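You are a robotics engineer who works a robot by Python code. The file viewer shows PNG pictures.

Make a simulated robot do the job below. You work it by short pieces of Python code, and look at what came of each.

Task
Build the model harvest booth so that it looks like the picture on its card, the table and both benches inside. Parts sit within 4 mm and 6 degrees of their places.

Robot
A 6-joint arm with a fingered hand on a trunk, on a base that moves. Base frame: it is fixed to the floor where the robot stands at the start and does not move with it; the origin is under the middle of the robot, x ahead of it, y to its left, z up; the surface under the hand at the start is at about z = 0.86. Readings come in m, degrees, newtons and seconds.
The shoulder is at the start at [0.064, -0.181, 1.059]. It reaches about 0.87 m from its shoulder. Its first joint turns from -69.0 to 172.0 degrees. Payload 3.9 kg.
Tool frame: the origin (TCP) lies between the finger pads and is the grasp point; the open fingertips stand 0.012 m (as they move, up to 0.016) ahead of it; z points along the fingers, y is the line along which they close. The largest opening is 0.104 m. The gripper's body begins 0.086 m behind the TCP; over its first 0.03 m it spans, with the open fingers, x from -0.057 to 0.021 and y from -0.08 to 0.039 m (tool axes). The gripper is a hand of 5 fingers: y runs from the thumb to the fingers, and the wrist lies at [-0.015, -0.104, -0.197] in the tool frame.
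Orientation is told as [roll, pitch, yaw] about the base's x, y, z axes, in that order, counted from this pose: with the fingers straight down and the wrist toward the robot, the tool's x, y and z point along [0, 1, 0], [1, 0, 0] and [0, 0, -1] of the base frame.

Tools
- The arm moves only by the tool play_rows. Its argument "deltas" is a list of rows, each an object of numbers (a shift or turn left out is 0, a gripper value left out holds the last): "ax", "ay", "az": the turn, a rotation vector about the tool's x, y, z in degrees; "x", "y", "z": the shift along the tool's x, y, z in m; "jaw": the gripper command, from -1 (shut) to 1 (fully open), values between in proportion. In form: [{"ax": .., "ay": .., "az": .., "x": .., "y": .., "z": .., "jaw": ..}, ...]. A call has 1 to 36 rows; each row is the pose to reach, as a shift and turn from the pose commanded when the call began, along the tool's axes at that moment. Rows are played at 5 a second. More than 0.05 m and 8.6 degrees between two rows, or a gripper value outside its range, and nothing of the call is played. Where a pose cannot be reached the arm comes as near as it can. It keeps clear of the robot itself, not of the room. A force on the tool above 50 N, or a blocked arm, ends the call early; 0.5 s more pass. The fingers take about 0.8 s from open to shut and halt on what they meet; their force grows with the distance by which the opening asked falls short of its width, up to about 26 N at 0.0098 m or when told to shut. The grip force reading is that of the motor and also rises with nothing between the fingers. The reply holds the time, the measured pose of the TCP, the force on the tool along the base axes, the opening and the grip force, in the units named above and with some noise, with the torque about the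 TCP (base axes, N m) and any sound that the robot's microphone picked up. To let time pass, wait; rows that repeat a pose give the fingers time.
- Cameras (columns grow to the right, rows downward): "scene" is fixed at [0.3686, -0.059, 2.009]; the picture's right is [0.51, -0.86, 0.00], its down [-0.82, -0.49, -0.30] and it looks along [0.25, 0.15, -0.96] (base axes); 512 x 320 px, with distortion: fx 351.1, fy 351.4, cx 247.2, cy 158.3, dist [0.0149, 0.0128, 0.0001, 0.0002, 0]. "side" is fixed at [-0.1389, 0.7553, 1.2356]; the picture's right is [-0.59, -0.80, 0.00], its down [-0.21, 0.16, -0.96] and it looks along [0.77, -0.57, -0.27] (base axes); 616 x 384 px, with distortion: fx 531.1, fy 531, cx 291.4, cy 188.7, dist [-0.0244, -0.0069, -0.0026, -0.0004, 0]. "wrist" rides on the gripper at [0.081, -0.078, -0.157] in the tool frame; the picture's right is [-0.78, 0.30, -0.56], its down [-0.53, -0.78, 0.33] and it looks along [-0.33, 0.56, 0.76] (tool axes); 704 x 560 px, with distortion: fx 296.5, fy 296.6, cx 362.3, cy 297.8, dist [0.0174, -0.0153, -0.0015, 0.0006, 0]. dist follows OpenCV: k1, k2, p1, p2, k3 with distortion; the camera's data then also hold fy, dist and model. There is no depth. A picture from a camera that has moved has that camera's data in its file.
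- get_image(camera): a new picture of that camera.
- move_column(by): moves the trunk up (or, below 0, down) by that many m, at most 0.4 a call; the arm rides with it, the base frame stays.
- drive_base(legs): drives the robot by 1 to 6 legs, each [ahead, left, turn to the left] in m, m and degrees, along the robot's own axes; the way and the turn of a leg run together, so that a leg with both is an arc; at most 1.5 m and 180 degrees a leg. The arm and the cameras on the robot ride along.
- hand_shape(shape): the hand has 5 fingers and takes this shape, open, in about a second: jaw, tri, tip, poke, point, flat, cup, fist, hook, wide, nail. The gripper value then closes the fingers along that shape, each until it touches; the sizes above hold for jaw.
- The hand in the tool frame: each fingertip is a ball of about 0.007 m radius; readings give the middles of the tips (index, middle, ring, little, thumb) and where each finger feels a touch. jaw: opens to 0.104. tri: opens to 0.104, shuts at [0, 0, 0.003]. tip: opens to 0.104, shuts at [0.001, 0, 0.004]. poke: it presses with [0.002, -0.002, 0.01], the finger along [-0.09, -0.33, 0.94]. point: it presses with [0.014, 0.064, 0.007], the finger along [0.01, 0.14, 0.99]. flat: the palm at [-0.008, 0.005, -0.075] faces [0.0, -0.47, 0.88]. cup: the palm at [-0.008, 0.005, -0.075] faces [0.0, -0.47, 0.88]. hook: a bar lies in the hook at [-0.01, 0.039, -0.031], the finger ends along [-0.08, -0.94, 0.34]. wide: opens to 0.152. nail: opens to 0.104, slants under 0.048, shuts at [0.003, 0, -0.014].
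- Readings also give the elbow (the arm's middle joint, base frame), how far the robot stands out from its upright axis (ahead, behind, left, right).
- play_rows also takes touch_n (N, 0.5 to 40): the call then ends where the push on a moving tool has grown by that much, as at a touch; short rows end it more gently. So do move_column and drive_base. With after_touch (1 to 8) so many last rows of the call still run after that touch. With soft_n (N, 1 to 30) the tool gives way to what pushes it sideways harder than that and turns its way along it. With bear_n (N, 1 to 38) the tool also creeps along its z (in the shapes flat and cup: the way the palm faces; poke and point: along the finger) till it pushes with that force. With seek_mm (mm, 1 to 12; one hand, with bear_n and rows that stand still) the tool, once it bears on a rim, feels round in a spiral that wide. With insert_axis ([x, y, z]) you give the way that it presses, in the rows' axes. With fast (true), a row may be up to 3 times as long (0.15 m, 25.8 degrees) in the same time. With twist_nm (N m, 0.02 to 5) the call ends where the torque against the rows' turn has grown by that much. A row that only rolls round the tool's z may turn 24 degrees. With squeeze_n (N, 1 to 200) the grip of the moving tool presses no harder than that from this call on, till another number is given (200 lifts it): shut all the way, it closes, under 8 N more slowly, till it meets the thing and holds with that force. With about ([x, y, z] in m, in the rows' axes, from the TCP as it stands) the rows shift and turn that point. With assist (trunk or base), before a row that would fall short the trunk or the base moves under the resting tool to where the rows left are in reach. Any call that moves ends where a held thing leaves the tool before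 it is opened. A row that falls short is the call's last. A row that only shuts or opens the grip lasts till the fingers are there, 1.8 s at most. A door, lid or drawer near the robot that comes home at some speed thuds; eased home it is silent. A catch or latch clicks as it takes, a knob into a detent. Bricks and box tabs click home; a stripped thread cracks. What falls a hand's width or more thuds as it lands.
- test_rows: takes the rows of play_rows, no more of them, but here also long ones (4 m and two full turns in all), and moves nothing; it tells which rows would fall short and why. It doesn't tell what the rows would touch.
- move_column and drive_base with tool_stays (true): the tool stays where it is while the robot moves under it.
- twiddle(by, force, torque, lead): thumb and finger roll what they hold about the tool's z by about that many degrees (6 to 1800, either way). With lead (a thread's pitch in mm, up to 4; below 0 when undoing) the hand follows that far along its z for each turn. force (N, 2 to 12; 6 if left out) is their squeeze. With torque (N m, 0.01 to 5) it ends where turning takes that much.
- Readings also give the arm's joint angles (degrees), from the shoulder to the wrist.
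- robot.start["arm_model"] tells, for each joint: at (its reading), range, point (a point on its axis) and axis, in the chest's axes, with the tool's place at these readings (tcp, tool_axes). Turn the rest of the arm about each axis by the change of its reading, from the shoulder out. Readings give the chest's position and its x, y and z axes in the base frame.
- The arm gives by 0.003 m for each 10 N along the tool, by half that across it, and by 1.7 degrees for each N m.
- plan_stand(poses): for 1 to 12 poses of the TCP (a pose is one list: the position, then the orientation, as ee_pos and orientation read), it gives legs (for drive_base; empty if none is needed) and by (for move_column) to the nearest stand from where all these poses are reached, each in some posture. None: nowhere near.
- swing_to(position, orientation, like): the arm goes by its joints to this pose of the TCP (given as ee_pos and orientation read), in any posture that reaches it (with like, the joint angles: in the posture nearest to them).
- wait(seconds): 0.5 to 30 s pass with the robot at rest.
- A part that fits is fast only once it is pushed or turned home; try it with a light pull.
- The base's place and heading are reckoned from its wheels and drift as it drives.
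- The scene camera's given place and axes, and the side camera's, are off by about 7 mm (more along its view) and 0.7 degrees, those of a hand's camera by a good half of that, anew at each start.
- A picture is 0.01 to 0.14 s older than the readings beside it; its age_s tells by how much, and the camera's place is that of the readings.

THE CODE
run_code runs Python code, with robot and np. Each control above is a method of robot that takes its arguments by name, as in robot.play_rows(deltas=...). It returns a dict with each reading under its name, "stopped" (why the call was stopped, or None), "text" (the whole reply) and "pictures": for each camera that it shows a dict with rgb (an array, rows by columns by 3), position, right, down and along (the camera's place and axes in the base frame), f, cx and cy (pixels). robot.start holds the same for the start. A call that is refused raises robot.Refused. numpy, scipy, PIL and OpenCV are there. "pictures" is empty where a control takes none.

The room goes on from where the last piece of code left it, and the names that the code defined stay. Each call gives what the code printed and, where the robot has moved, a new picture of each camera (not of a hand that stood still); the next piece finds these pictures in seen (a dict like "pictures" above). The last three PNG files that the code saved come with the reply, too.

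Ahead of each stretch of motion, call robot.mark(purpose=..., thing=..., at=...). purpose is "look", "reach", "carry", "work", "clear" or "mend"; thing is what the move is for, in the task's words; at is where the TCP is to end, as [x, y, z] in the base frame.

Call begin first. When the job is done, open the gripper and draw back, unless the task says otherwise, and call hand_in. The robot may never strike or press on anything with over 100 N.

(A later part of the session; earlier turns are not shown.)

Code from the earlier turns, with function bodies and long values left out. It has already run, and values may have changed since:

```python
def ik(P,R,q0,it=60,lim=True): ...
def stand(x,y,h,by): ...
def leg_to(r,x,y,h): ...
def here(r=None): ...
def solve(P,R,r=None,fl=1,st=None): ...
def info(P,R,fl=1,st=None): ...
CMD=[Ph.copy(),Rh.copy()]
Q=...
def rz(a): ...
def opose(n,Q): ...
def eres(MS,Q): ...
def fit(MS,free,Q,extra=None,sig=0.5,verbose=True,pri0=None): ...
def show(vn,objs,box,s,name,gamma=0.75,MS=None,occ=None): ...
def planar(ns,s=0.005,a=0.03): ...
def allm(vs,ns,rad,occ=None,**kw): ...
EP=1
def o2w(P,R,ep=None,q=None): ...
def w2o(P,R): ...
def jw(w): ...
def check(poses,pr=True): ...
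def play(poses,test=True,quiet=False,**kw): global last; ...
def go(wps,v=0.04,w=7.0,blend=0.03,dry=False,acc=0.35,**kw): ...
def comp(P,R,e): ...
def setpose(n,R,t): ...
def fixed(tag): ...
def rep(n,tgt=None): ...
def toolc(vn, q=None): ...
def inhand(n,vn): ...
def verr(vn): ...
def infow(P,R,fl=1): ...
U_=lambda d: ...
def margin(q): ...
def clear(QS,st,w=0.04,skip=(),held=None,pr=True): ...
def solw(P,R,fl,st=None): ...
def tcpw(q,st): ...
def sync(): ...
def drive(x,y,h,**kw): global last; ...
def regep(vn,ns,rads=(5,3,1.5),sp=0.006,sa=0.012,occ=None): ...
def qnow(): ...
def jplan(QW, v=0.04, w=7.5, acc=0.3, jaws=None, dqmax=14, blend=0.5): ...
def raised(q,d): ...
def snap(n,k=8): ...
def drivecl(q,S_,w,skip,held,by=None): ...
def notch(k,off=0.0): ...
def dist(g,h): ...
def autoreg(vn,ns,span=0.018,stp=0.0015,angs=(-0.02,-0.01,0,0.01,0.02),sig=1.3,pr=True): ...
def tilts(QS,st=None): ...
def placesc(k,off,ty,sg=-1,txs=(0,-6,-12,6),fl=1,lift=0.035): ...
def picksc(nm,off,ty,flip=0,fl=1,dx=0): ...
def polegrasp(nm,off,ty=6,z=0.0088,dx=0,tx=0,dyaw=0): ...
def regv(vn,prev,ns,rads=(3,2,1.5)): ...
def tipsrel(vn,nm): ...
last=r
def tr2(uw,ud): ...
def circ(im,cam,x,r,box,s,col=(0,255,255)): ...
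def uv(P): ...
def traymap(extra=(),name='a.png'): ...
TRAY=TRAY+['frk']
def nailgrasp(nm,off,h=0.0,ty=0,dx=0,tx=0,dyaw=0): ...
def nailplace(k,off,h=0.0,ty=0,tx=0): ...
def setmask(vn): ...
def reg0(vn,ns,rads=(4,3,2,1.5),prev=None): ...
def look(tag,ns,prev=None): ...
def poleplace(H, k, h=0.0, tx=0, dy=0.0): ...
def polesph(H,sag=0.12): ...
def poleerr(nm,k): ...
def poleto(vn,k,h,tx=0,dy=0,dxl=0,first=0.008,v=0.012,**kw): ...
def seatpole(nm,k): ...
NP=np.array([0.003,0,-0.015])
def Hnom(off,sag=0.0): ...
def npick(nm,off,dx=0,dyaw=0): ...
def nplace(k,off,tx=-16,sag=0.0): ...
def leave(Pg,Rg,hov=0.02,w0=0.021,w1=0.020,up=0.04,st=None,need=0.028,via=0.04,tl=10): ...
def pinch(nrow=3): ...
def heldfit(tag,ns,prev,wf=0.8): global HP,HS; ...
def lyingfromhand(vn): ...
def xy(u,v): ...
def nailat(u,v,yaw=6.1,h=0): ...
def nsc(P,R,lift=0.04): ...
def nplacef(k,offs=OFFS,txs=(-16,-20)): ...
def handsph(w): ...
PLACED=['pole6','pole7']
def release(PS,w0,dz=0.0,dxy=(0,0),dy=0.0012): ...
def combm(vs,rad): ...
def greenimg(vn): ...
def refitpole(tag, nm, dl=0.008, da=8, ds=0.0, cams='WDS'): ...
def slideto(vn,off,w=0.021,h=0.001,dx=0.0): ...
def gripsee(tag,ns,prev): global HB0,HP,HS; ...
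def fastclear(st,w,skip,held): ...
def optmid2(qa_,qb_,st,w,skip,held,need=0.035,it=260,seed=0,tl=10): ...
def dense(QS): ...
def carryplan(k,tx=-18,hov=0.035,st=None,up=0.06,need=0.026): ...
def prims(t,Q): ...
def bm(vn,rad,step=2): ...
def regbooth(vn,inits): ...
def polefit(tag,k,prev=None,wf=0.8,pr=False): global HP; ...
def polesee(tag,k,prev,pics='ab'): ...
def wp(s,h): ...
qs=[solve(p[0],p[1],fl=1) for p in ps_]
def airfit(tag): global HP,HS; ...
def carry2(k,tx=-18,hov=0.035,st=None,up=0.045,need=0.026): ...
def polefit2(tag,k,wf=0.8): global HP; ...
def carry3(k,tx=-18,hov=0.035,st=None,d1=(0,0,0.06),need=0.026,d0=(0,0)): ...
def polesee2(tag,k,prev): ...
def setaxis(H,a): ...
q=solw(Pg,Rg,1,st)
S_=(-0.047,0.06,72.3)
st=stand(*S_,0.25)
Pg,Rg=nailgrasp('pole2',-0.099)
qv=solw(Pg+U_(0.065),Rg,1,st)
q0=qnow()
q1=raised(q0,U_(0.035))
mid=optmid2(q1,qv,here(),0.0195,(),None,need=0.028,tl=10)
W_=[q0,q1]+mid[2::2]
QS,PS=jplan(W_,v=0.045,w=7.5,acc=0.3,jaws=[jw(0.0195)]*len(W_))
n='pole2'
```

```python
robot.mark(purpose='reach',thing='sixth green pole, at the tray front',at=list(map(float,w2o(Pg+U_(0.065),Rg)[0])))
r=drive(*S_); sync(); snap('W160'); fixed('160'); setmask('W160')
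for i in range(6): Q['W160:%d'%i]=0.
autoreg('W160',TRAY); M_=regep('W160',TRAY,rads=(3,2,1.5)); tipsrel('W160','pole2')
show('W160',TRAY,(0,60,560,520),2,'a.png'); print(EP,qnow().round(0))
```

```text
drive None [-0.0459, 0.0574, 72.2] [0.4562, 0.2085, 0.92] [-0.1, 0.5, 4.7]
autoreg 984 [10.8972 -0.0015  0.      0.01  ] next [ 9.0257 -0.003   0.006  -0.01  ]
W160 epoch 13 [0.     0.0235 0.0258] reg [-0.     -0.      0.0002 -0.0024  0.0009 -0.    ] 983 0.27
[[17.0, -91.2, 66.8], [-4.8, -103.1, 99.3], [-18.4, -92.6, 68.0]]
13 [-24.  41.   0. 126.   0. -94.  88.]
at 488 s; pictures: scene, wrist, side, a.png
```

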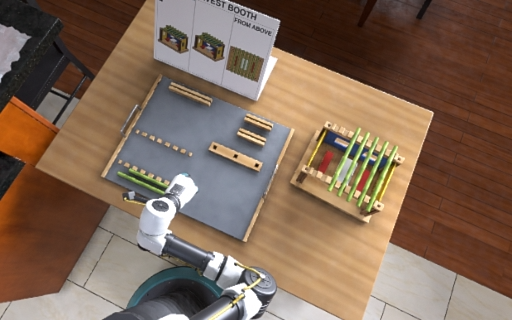

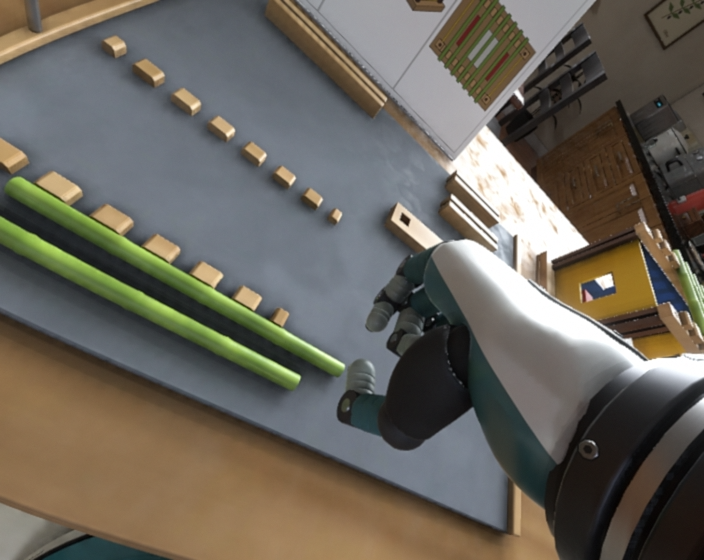

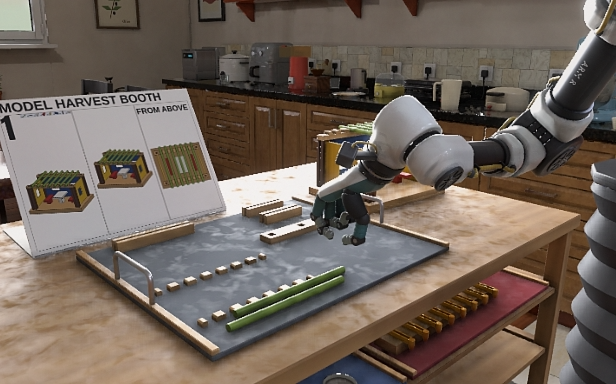

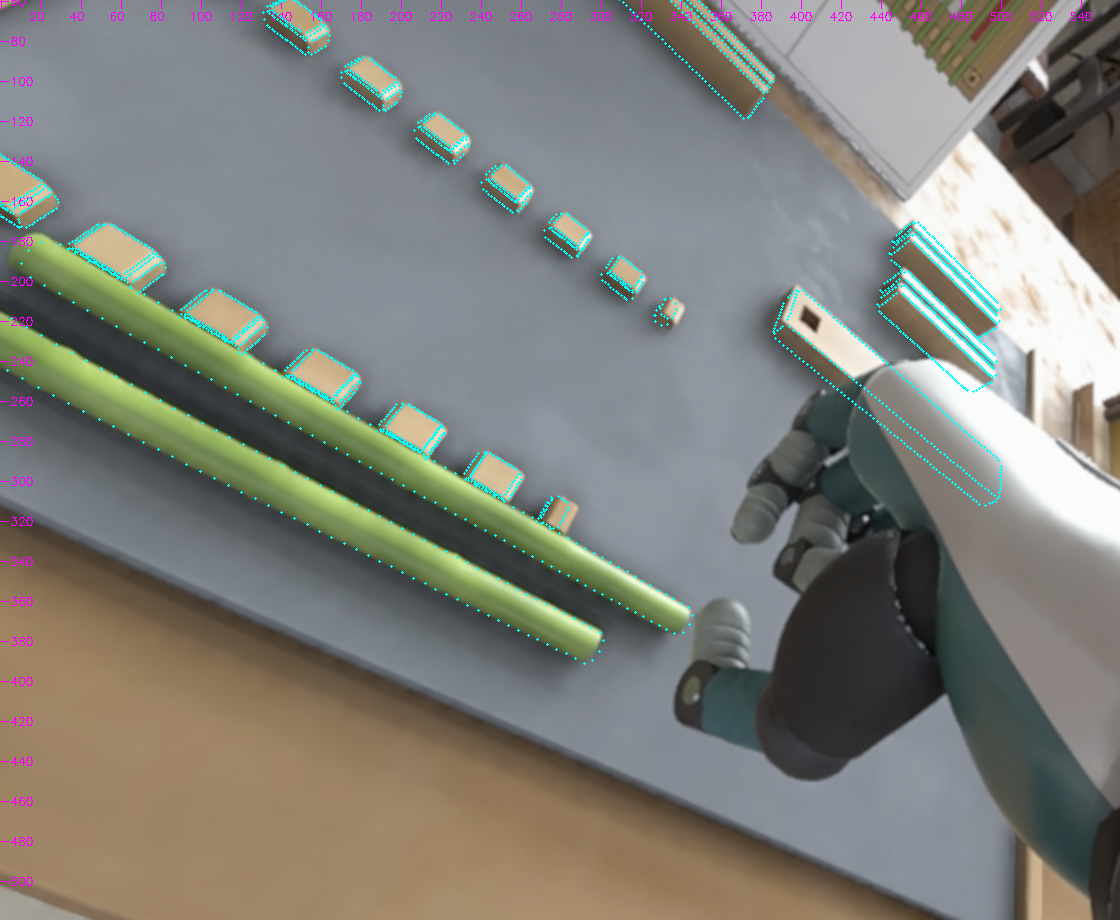

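```python
print([Q['E12'+c] for c in 'xya'])
refitpole('160','pole2',dl=0.002,da=1,ds=0.002); refitpole('160','pole1',dl=0.002,da=1,ds=0.002)
for lab,(P_,R_) in (('p2 end',nailgrasp('pole2',-0.099)),('p1 mid',nailgrasp('pole1',-0.004,dx=-0.0015)),('n5',poleplace(Hnom(-0.006),5,0,-21)),('n5 hov',poleplace(Hnom(-0.006),5,0.03,-21)),('n6',poleplace(Hnom(-0.004),6,0,-17)),('n6 hov',poleplace(Hnom(-0.004),6,0.03,-17))):
    print(lab,infow(P_,R_))
e=verr('W160'); Pc,Rc=comp(*nailgrasp(n,-0.098),e); p0,R_=o2w(*CMD); print((Pc-p0)*1000)
robot.mark(purpose='reach',thing='free end of the sixth green pole',at=list(map(float,w2o(Pc,Rc)[0])))
r=go([(Pc+U_(0.035),Rc),(Pc+U_(0.016),Rc)],v=0.02,blend=0.01)
look('161',[x for x in TRAY],'W160'); tipsrel('W161',n); show('W161',TRAY,(200,240,440,440),6,'a.png')
```

```text
[-0.0004112337252006407, 0.020113793394129498, 0.02008700186294807]
pole2 [0.4411 0.3205 0.8736] [0.   0.   5.97]
   uv [0.4727 0.2718]
pole1 [0.4141 0.3471 0.8736] [0.   0.   6.03]
   uv [0.4486 0.3011]
p2 end q [-23.  31.   0. 116.  -9. -84.  83.] m 24 slack 0.249 elbow [ 0.27 -0.12  1.05]
p1 mid q [  0.   8.   0. 101. -26. -87.  67.] m 8 slack 0.185 elbow [0.18 0.03 1.  ]
n5 q [  6.  67.   0.  34.  18. -97. 114.] m 18 slack 0.012 elbow [ 0.43 -0.04  1.2 ]
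n5 hov q [ -12.   75.    0.   46.   37. -101.  120.] m 14 slack 0.029 elbow [ 0.44 -0.07  1.24]
n6 q [ 10.  66.   0.  35.  18. -99. 113.] m 16 slack 0.014 elbow [ 0.43 -0.03  1.2 ]
n6 hov q [  -2.   73.    0.   45.   32. -103.  118.] m 11 slack 0.028 elbow [ 0.44 -0.06  1.23]
[  1.1754  -5.1628 -60.5706]
rows 5 margin 18 slack 0.263 elbow z 1.058 max dq 2 err 0.0000 end q [-24.  33.   0. 119.  -7. -86.  84.]
{'stopped': None, 'clock': 489.6, 'ee_pos': [0.4545, 0.2033, 0.8758], 'orientation': [0.5, 0.0, 4.4], 'ft_force': [0.4, 0.2, -0.4], 'torque': [0.01, -0.04, -0.02], 'gripper_width': 0.021, 'grasp_force': 0.1}
fingertips: [[0.0032, 0.0179, -0.0139], [-0.0086, -0.0042, -0.0462], [-0.0244, -0.0065, -0.056], [-0.037, -0.0084, -0.0618], [0.0019, -0.0175, -0.0148]]
joints allow a turn about the tool's z of: [40.0, -40.0]
W161 reg [-0.0007 -0.0008 -0.0002 -0.0021 -0.0004 -0.002 ] 1605 0.27
[[16.6, -99.4, 22.1], [-5.5, -111.2, 54.4], [-18.8, -100.5, 23.1]]
at 490 s; pictures: scene, wrist, side, a.png
```

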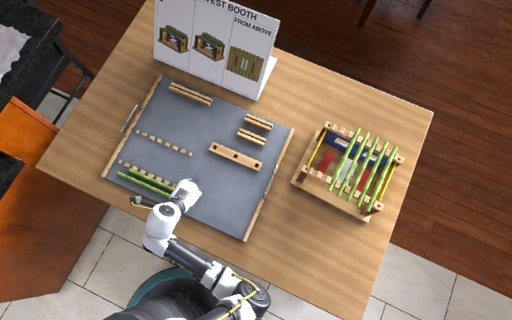

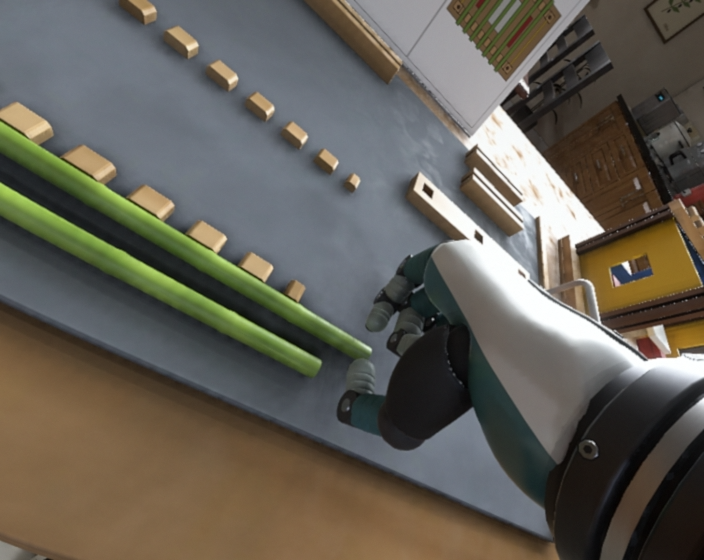

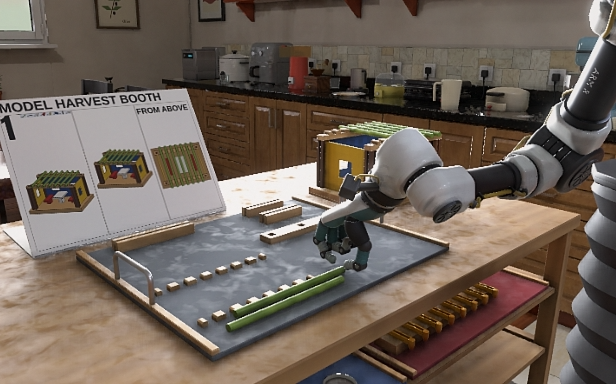

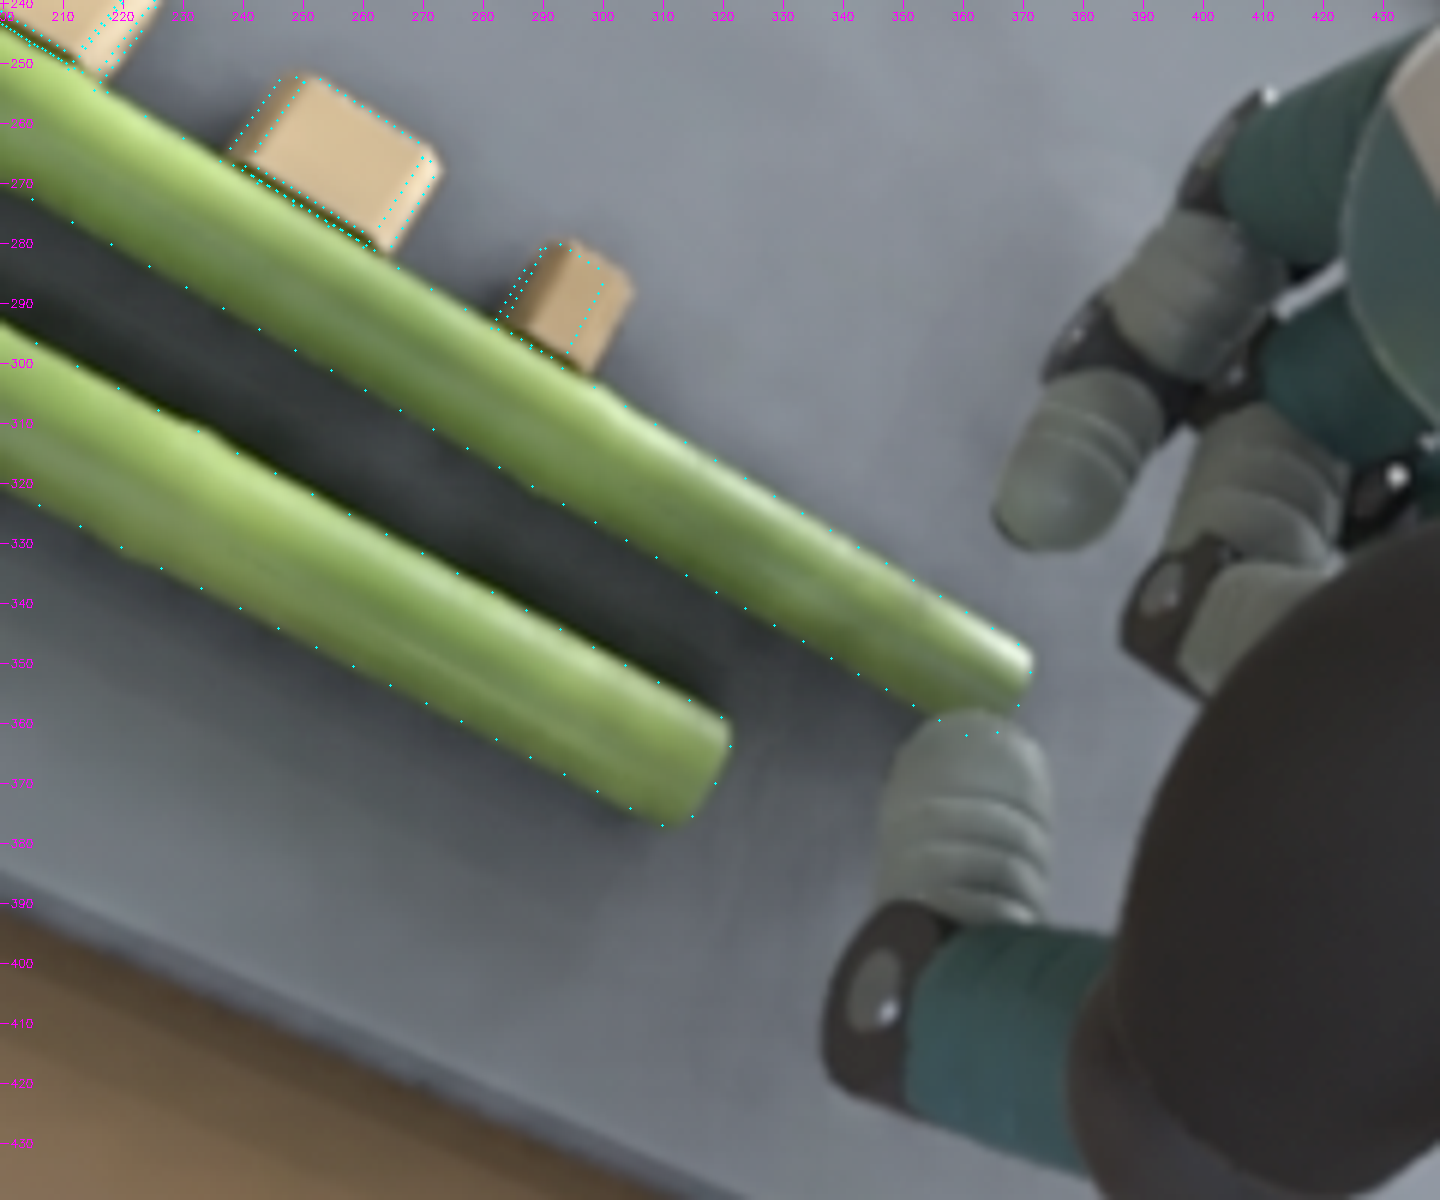

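```python
e=verr('W161'); Pc,Rc=comp(*nailgrasp(n,-0.098,dx=0.0003),e); p0,R_=o2w(*CMD); print((Pc-p0)*1000)
r=go([(Pc+U_(0.012),Rc),(Pc+U_(0.001),Rc)],v=0.005,blend=0.003,touch_n=2.5)
t=r.get('touch') or [None]*5
if all(x is None for x in t[1:4]) and abs(r['ee_pos'][2]-w2o(Pc,Rc)[0][2])<0.004:
    r=pinch()
gripsee('162',TRAY,'W161'); show('W162',TRAY,(200,240,440,440),6,'a.png')
```

```text
[  1.4478   1.5528 -15.7475]
rows 5 margin 24 slack 0.248 elbow z 1.048 max dq 1 err 0.0000 end q [-22.  30.   0. 116.  -9. -84.  82.]
{'stopped': None, 'clock': 491.1, 'ee_pos': [0.4576, 0.2036, 0.8623], 'orientation': [0.1, -0.2, 4.9], 'ft_force': [-0.3, -0.2, 0.3], 'torque': [-0.01, 0.01, -0.03], 'gripper_width': 0.021, 'grasp_force': 0.0}
fingertips: [[0.0032, 0.0179, -0.0139], [-0.0086, -0.0042, -0.0462], [-0.0244, -0.0065, -0.056], [-0.037, -0.0084, -0.0618], [0.0019, -0.0175, -0.0148]]
joints allow a turn about the tool's z of: [50.0, -50.0]
[0.4572, 0.2039, 0.8618] [0.39, -0.21, 1.6] [[0.0061, 0.0149, -0.0075], None, None, None, [0.0019, -0.0181, -0.007]]
{'stopped': None, 'clock': 492.8, 'ee_pos': [0.4578, 0.204, 0.8619], 'orientation': [0.1, -0.2, 4.8], 'ft_force': [1.0, -0.3, 1.4], 'torque': [0.03, -0.02, -0.01], 'gripper_width': 0.0109, 'grasp_force': 4.5}
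mean force: [0.94, -0.16, 3.33]
fingertips: [[0.0028, 0.0111, -0.0138], [-0.0081, -0.0037, -0.0481], [-0.0244, -0.0065, -0.056], [-0.037, -0.0084, -0.0618], [0.0016, -0.0141, -0.0149]]
touch: [[0.0053, 0.0118, -0.0093], -, -, -, [0.0024, -0.0069, -0.0136]]
joints allow a turn about the tool's z of: [50.0, -50.0]
W162 reg [-0.0002 -0.0001  0.0003  0.0003 -0.0022 -0.0017] 1372 0.26
pole2 [0.4394 0.3208 0.8736] [0.   0.   7.42]
   uv [0.471  0.2722]
[[11.8, -98.4, 7.4], [-3.5, -109.0, 41.6], [-13.5, -99.0, 8.4]]
[ 1.    -0.022  0.   ] [100.9  -2.8 -12.2]
at 493 s; pictures: scene, wrist, side, a.png
```

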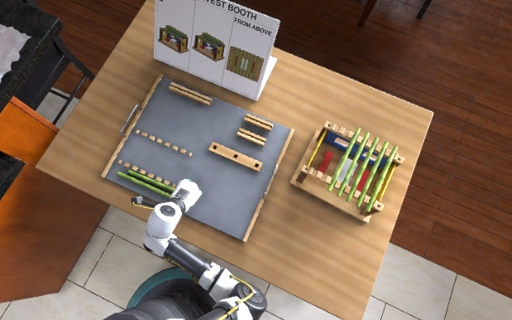

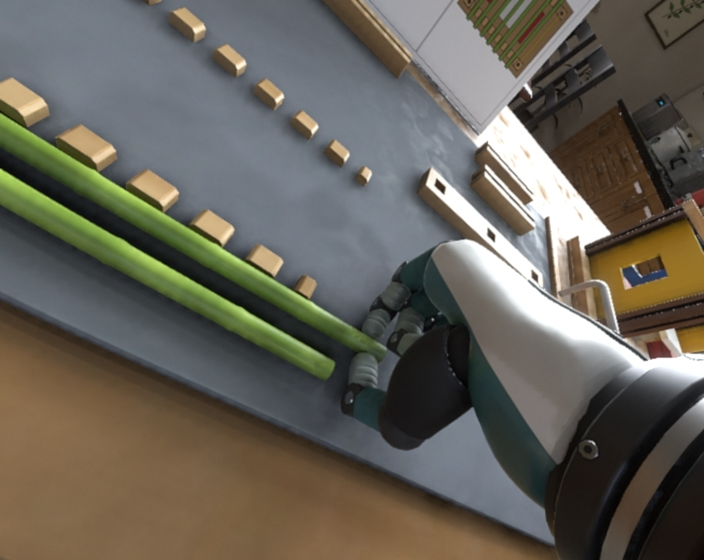

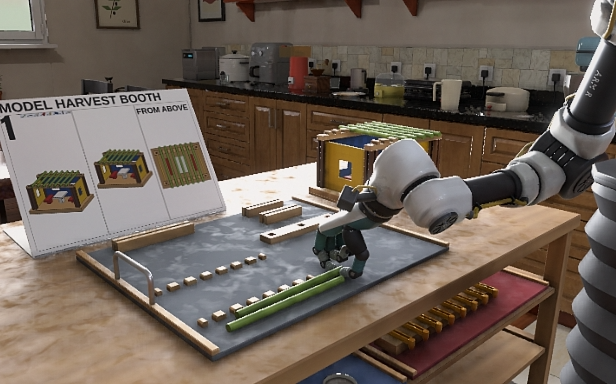

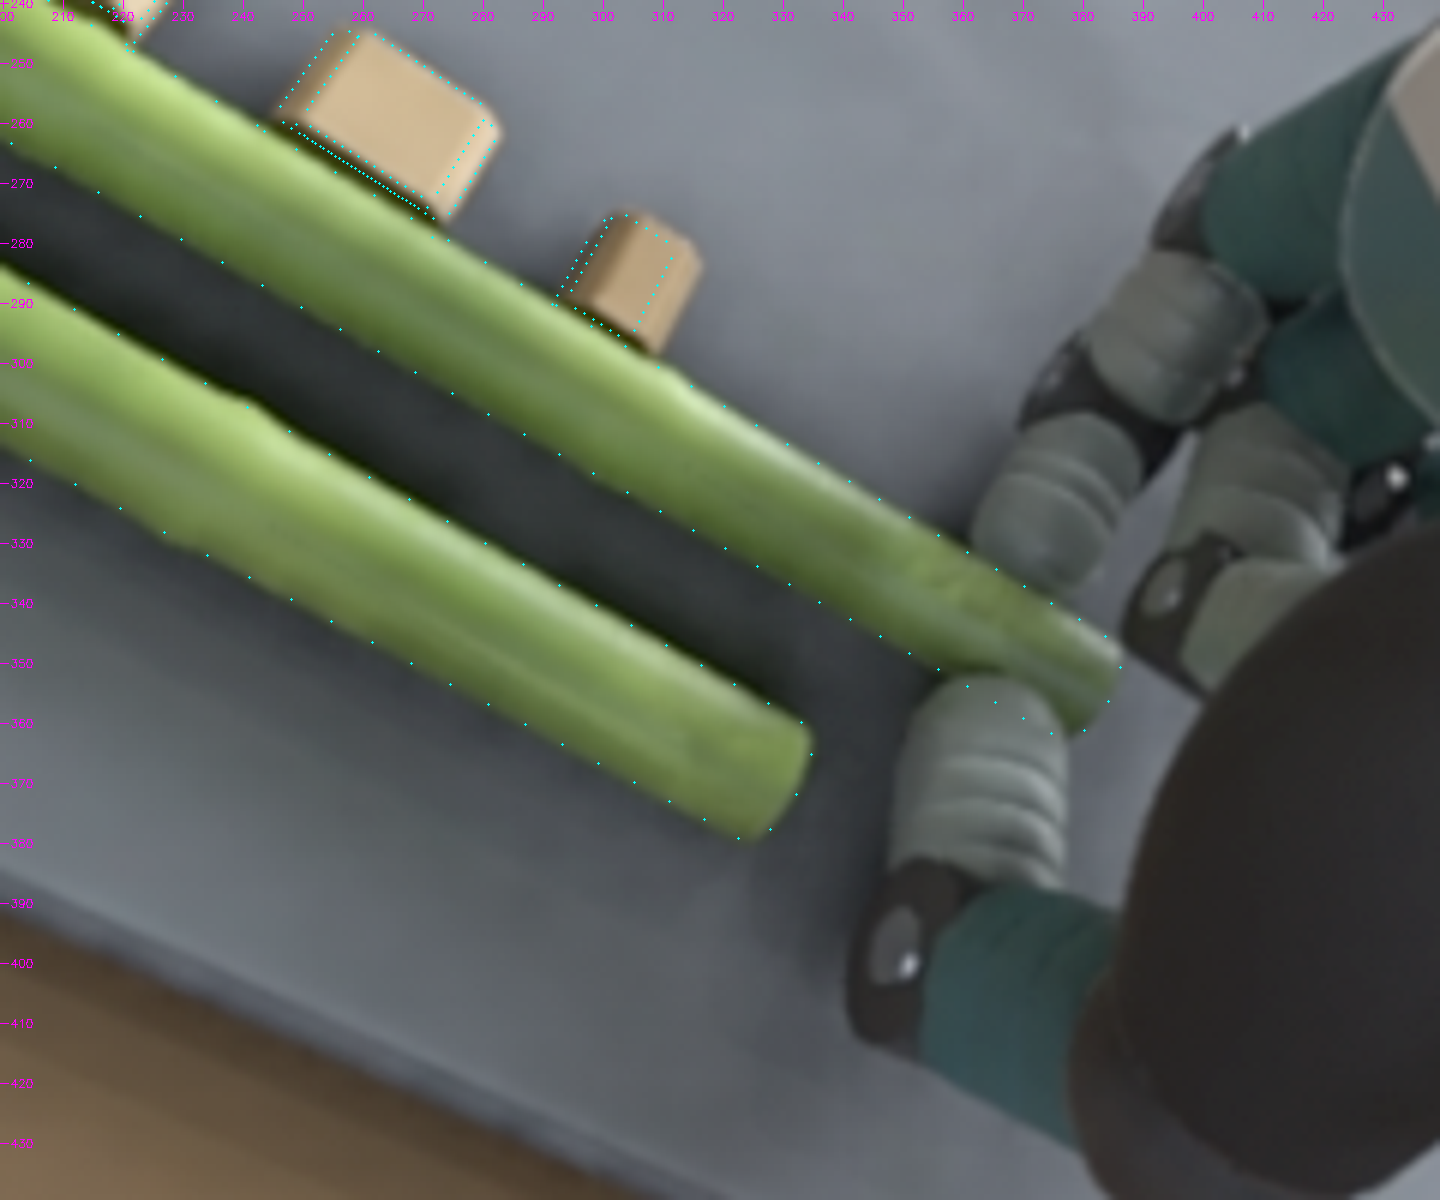

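```python
e=verr('W162'); pa,Ra=toolc('W162'); X0=uv(pa+Ra@NP); yh=np.degrees(np.arctan2(-Ra[0,0],Ra[1,0])); print(X0,yh)
a0=X0[:2]; a1=np.array([0.4725,a0[1]-0.097]); y0,y1=yh,4.8
def wp(s,h,f): 
    a=a0+(a1-a0)*s; return comp(*nailat(a[0],a[1],y0+(y1-y0)*f,h),e)
W_=[wp(0.0,0.005,0.5),wp(0.1,0.006,1),wp(0.92,0.006,1),wp(1,0.0018,1)]
print((wp(0,0,0)[0]-o2w(*CMD)[0])*1000)
ps_=go(W_,v=0.014,w=2.5,blend=0.005,dry=True)
qs=[solve(p[0],p[1],fl=1) for p in ps_]; print(np.round(qs,0)); print([min((v[0],k_,v[1]) for k_,v in clear([q],here(),0.01,skip=('tray','tabletop',n),pr=False).items()) for q in qs])
```

```text
[0.4739 0.1743 0.8764] 6.179672631727278
[-0.0814 -0.0134 -1.056 ]
rows 10 margin 9 slack 0.248 elbow z 1.048 max dq 8 err 0.0000 end q [-57.  64.   0. 123.  -1. -71. 123.]
Traceback (most recent call last):
  File "code366", line 8, in <module>
    qs=[solve(p[0],p[1],fl=1) for p in ps_]; print(np.round(qs,0)); print([min((v[0],k_,v[1]) for k_,v in clear([q],here(),0.01,skip=('tray','tabletop',n),pr=False).items()) for q in qs])
                                                   ~~~~~~~~^^^^^^
ValueError: setting an array element with a sequence. The requested array has an inhomogeneous shape after 1 dimensions. The detected shape was (10,) + inhomogeneous part.
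at 493 s; pictures: none, as the robot has not moved
```

```python
c_,A_=here(); q=qnow()
for p in ps_:
    q,en=ik(A_.T@(p[0]-c_),A_.T@p[1],q,lim=False); print(uv(o2w(p[0],p[1])[0])[:2].round(4),q.round(0),round(margin(q),1))
for off in (-0.012,-0.009,-0.006):
    print(off,infow(*poleplace(Hnom(off),5,0,-22)),'|',infow(*poleplace(Hnom(off),5,0.028,-22)))
```

```text
[0.4726 0.1707] [-22.  30.   0. 116.  -9. -85.  82.] 24.2
[0.4724 0.1622] [-24.  32.   0. 117.  -8. -85.  85.] 25.5
[0.4722 0.1496] [-27.  35.   0. 118.  -6. -84.  88.] 25.7
[0.472 0.137] [-31.  38.   0. 120.  -5. -83.  92.] 24.4
[0.4719 0.1243] [-35.  42.   0. 121.  -3. -81.  96.] 23.3
[0.4717 0.1117] [-40.  46.   0. 122.  -2. -79. 101.] 22.2
[0.4715 0.099 ] [-45.  52.   0. 123.  -1. -77. 107.] 21.3
[0.4713 0.0864] [-51.  58.   0. 123.  -0. -74. 115.] 14.9
[0.4712 0.0781] [-55.  63.   0. 123.  -0. -72. 121.] 10.6
[0.4711 0.0742] [-57.  64.   0. 123.  -1. -71. 123.] 9.1
-0.012 q [  -1.   68.    0.   40.   24. -100.  117.] m 15 slack 0.020 elbow [ 0.43 -0.06  1.2 ] | q [ -20.   78.    0.   50.   44. -101.  125.] m 14 slack 0.037 elbow [ 0.44 -0.08  1.25]
-0.009 q [  4.  67.   0.  35.  18. -98. 115.] m 16 slack 0.015 elbow [ 0.43 -0.04  1.19] | q [ -11.   74.    0.   46.   35. -102.  121.] m 13 slack 0.030 elbow [ 0.44 -0.07  1.23]
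-0.006 q [ 10.  65.   0.  30.  13. -96. 112.] m 18 slack 0.009 elbow [ 0.43 -0.03  1.19] | q [  -4.   72.    0.   42.   28. -102.  117.] m 13 slack 0.024 elbow [ 0.44 -0.06  1.22]
at 493 s; pictures: none, as the robot has not moved
```

```python
a1=np.array([0.4735,a0[1]-0.092])
W_=[wp(0.0,0.005,0.5),wp(0.1,0.006,1),wp(0.92,0.006,1),wp(1,0.0015,1)]
ps_=go(W_,v=0.014,w=2.5,blend=0.005,dry=True)
robot.mark(purpose='work',thing='draw the green pole out past its neighbour',at=list(map(float,ps_[-1][0])))
r=play(ps_)
look('163',[x for x in TRAY if x!=n],'W162'); lyingfromhand('W163'); refitpole('163',n,dl=0.005,da=4,ds=0.004); tipsrel('W163',n); show('W163',TRAY,(0,60,460,420),3,'a.png'); show('D163',TRAY,(220,230,400,340),8,'b.png')
```

```text
rows 9 margin 13 slack 0.249 elbow z 1.049 max dq 8 err 0.0000 end q [-53.  60.   0. 123.  -1. -72. 118.]
{'stopped': None, 'clock': 495.1, 'ee_pos': [0.4634, 0.1103, 0.8612], 'orientation': [0.1, 0.1, 3.6], 'ft_force': [0.8, 1.5, 1.8], 'torque': [0.0, -0.04, 0.05], 'gripper_width': 0.007, 'grasp_force': 5.0}
fingertips: [[0.0042, 0.0088, -0.0146], [-0.0076, -0.0036, -0.0566], [-0.0251, -0.0055, -0.0645], [-0.0374, -0.0057, -0.0685], [0.003, -0.013, -0.0157]]
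touch: [[0.0045, 0.0066, -0.0116], -, -, -, [0.0035, -0.0064, -0.0148]]
joints allow a turn about the tool's z of: [50.0, 0.0]
W163 reg [-0.0007 -0.0002 -0.0011 -0.0008 -0.0032 -0.0035] 914 0.29
pole2 [0.4488 0.2294 0.8736] [0.   0.   6.76]
   uv [0.4706 0.1804]
[[9.5, -97.5, 8.3], [-3.4, -108.8, 50.3], [-12.4, -97.9, 9.4]]
at 495 s; pictures: scene, wrist, side, a.png, b.png
```

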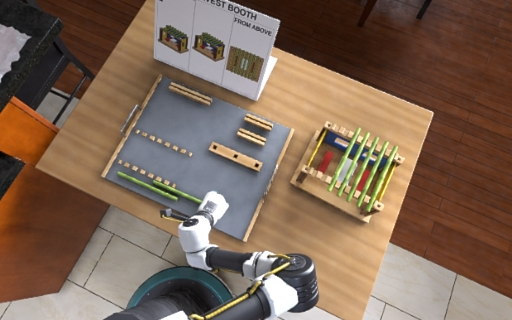

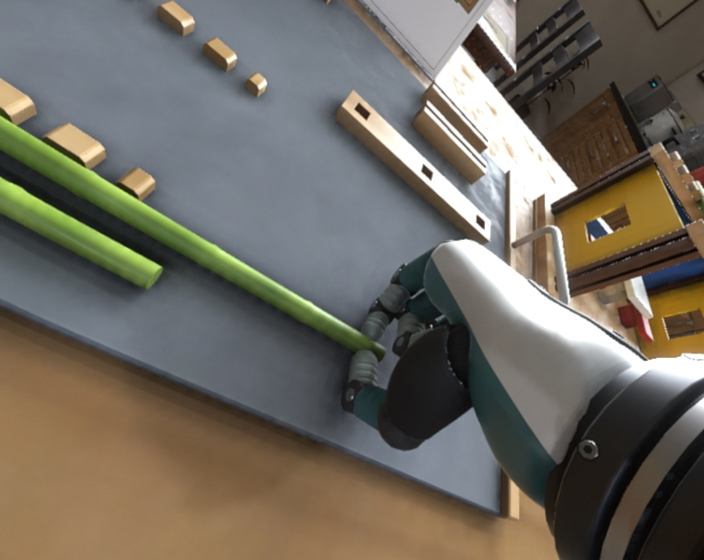

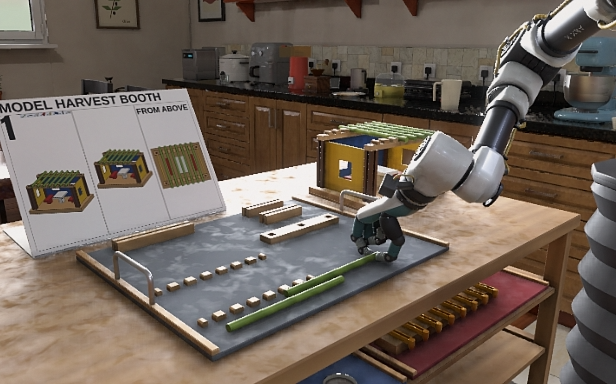

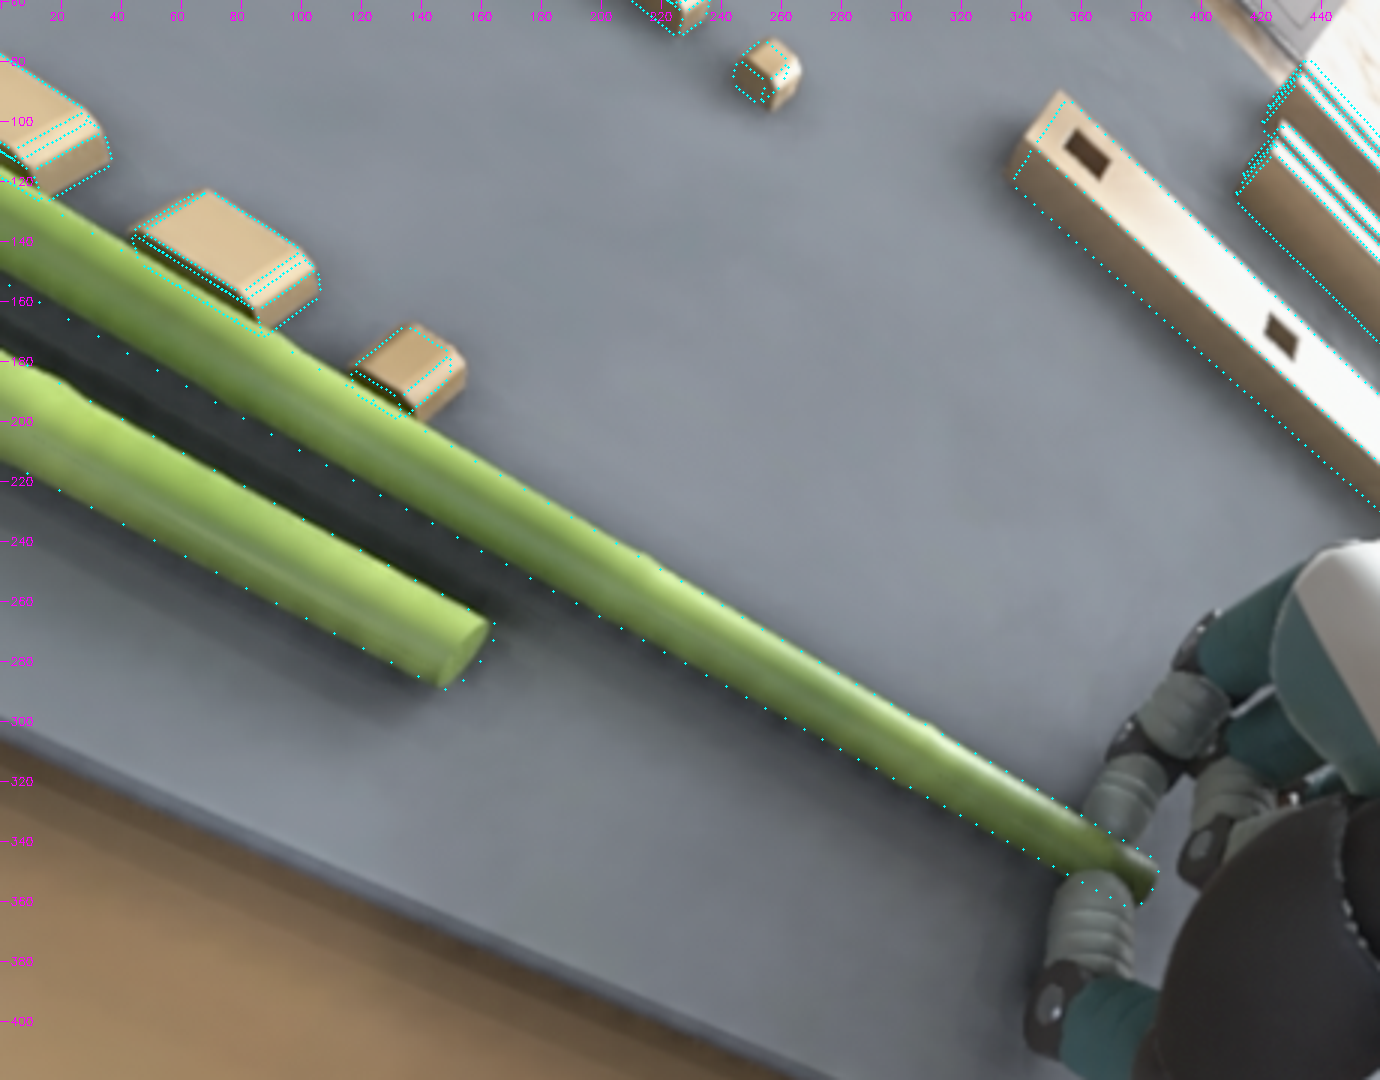

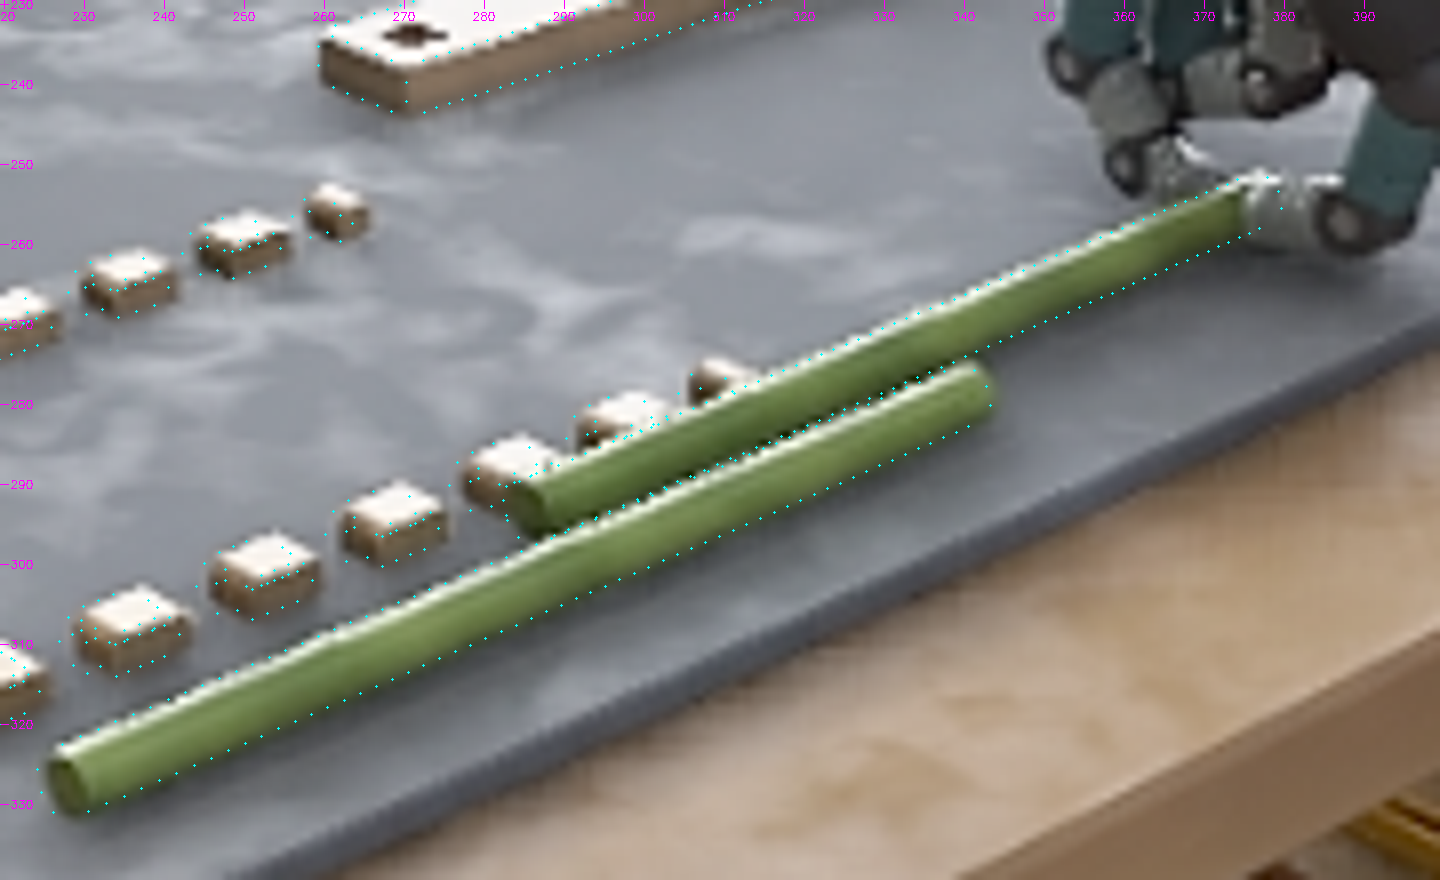

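```python
def finefit(tag,nm,yaw,P):
    setpose(nm,rz(np.radians(yaw)),np.array([P[0],P[1],Q['zt']+0.00578]))
    for rad in (2,1.5,1.2):
        M_=allm(['W'+tag],[nm],rad,step=1.0); F_=allm(['D'+tag,'S'+tag],[nm],1.2,step=1.5)
        for m in F_: m['w']=m['w']*0.3
        fit(M_+F_,planar([nm],0.003,0.03),Q,verbose=False)
    rep(nm); print(uv(opose(nm,Q)[1])[:2].round(4),[(m['v'],len(e),float(np.median(np.abs(e)).round(2))) for m,e in zip(M_+F_,eres(M_+F_,Q))])
finefit('163',n,6.0,xy(0.4716,0.1806))
robot.mark(purpose='reach',thing='middle of the sixth green pole',at=list(map(float,w2o(*nailgrasp(n,-0.008))[0])))
r=slideto('W163',-0.008,w=0.021,h=0.0015)
look('164',[x for x in TRAY if x!=n],'W162'); refitpole('164',n,dl=0.004,da=2,ds=0.002); tipsrel('W164',n); show('W164',TRAY,(150,200,490,450),4,'a.png')
```

```text
pole2 [0.4493 0.2298 0.8736] [0.   0.   6.14]
[0.4711 0.1808] [('W163', 98, 0.25), ('D163', 96, 0.56), ('S163', 57, 0.32)]
{'thumb': (0.012, 'pole1')} q [-23.  30.   0. 116.  -9. -84.  82.] m 24 slack 0.248 elbow [ 0.26 -0.12  1.05]
[0.461  0.1289 0.8602] [0.4503 0.219  0.8605]
rows 8 margin 15 slack 0.248 elbow z 1.048 max dq 8 err 0.0000 end q [-22.  30.   0. 116.  -9. -84.  82.]
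{'stopped': None, 'clock': 498.6, 'ee_pos': [0.4559, 0.2029, 0.8608], 'orientation': [0.0, 0.2, 4.6], 'ft_force': [0.4, -0.2, 0.9], 'torque': [-0.02, -0.01, 0.01], 'gripper_width': 0.0213, 'grasp_force': 0.0}
fingertips: [[0.0041, 0.0182, -0.0134], [-0.0094, -0.0036, -0.0469], [-0.025, -0.0069, -0.054], [-0.0363, -0.0079, -0.0614], [0.0025, -0.0192, -0.0145]]
touch: [[0.0062, 0.0142, -0.007], -, -, -, -]
joints allow a turn about the tool's z of: [50.0, -50.0]
W164 reg [-0.0008  0.0009 -0.0007 -0.003  -0.0012 -0.0017] 1256 0.28
pole2 [0.449  0.2318 0.8736] [0.   0.   6.17]
   uv [0.4711 0.1828]
[[18.7, -7.3, 7.0], [-3.0, -20.7, 40.6], [-18.7, -8.8, 8.3]]
at 499 s; pictures: scene, wrist, side, a.png
```

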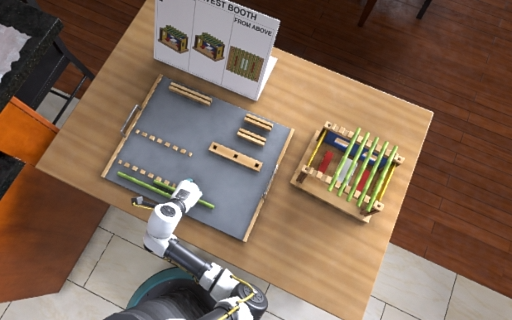

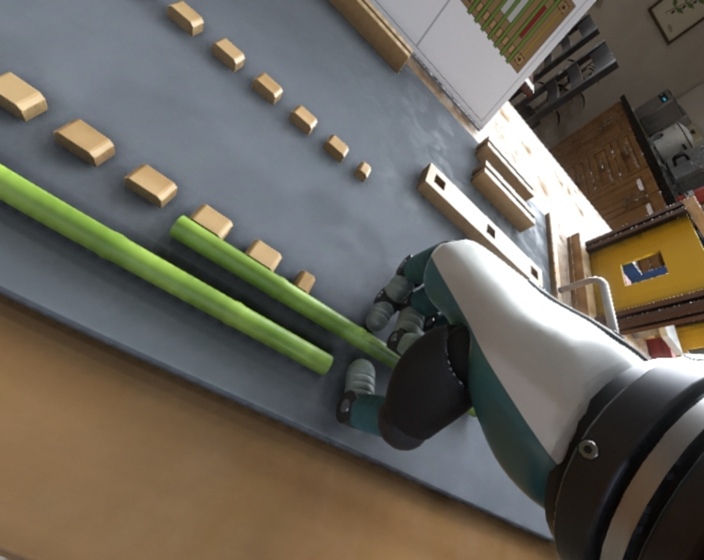

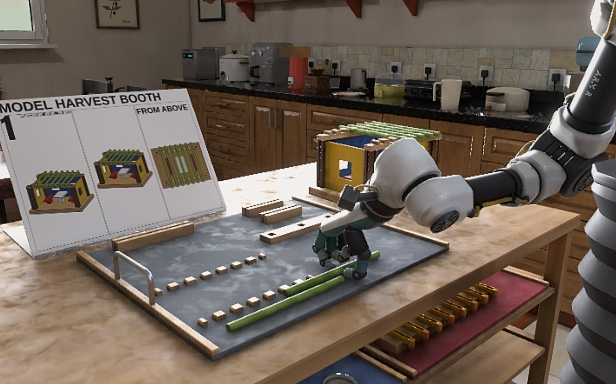

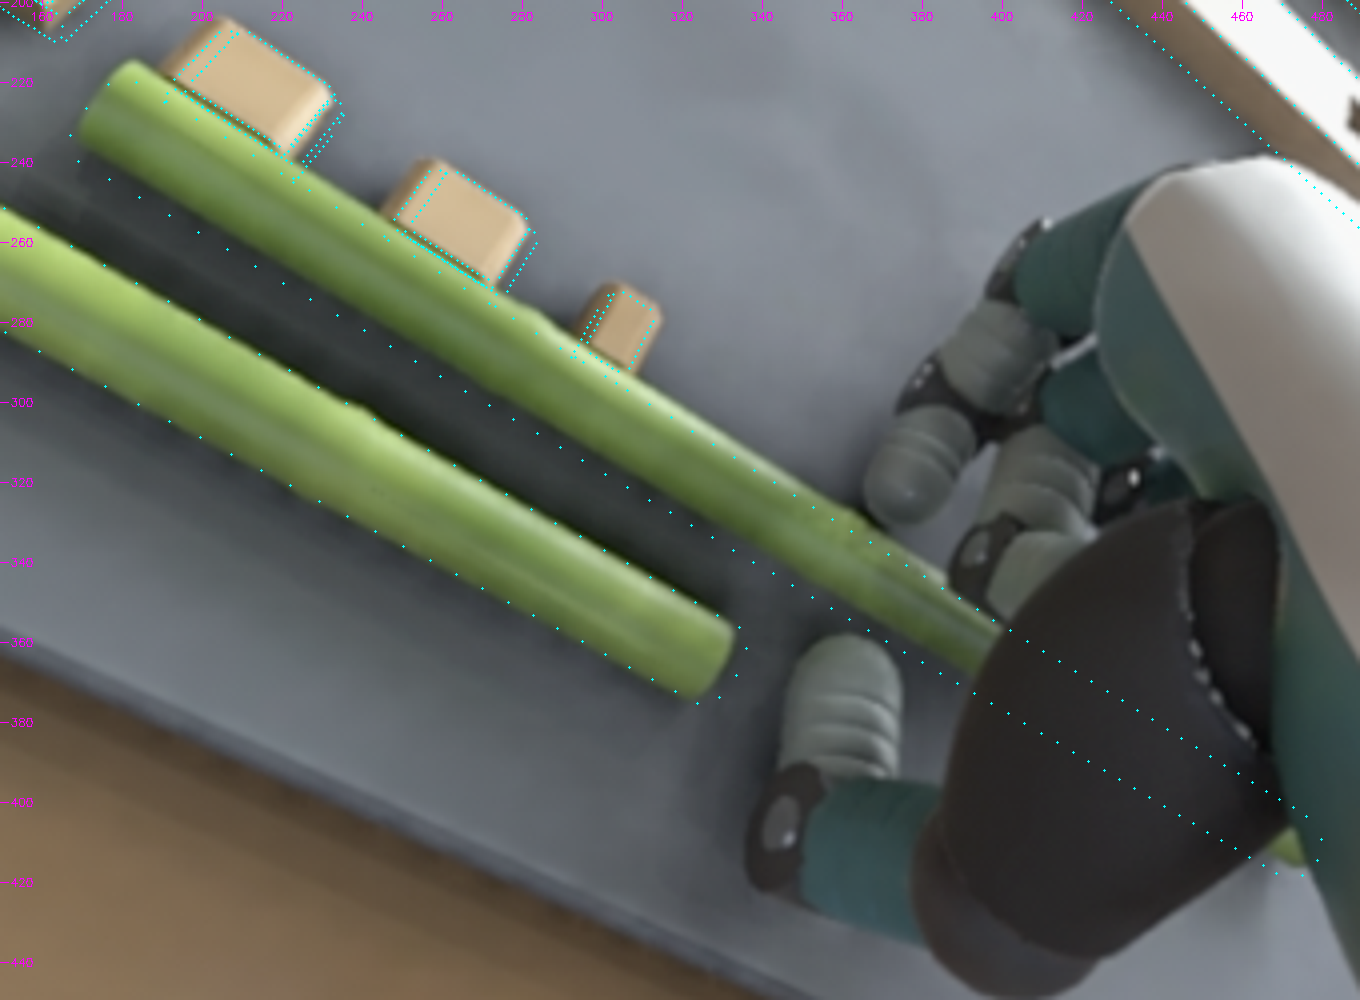

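```python
r=pinch()
look('165',[x for x in TRAY if x!=n],'W162'); setpose(n,rz(np.radians(6.3)),xy(0.471,0.181)+U_(Q['zt']+0.00578)); refitpole('165',n,dl=0.004,da=3,ds=0.002)
tipsrel('W165',n); HP=inhand(n,'W165'); HS=polesph(HP,0.07); print(HP[0][:,1].round(3),(HP[1]*1000).round(1)); show('W165',TRAY,(150,200,490,450),4,'a.png')
```

```text
[0.456, 0.2033, 0.8609] [0.42, -0.7, 2.54] [[0.0056, 0.0151, -0.0062], None, None, None, None]
{'stopped': None, 'clock': 501.0, 'ee_pos': [0.4545, 0.2024, 0.8604], 'orientation': [0.1, 0.2, 4.6], 'ft_force': [1.3, 0.9, 2.6], 'torque': [0.04, -0.03, 0.02], 'gripper_width': 0.0092, 'grasp_force': 5.4}
mean force: [0.96, 0.44, 1.99]
fingertips: [[0.0038, 0.0095, -0.0155], [-0.0088, -0.0028, -0.0529], [-0.0245, -0.0064, -0.0611], [-0.036, -0.0091, -0.0665], [0.0036, -0.0132, -0.0162]]
touch: [[0.0047, 0.0088, -0.0112], -, -, -, [0.0024, -0.0072, -0.0151]]
joints allow a turn about the tool's z of: [50.0, -50.0]
W165 reg [-0.0009  0.0012 -0.0006 -0.0037 -0.001  -0.0033] 1241 0.29
pole2 [0.4466 0.2296 0.8736] [0.   0.   6.87]
   uv [0.4685 0.1808]
[[12.5, -5.1, 8.8], [0.2, -17.5, 46.3], [-10.2, -4.9, 9.6]]
[ 1.    -0.017 -0.001] [  8.7  -3.1 -12.4]
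at 501 s; pictures: scene, wrist, side, a.png
```

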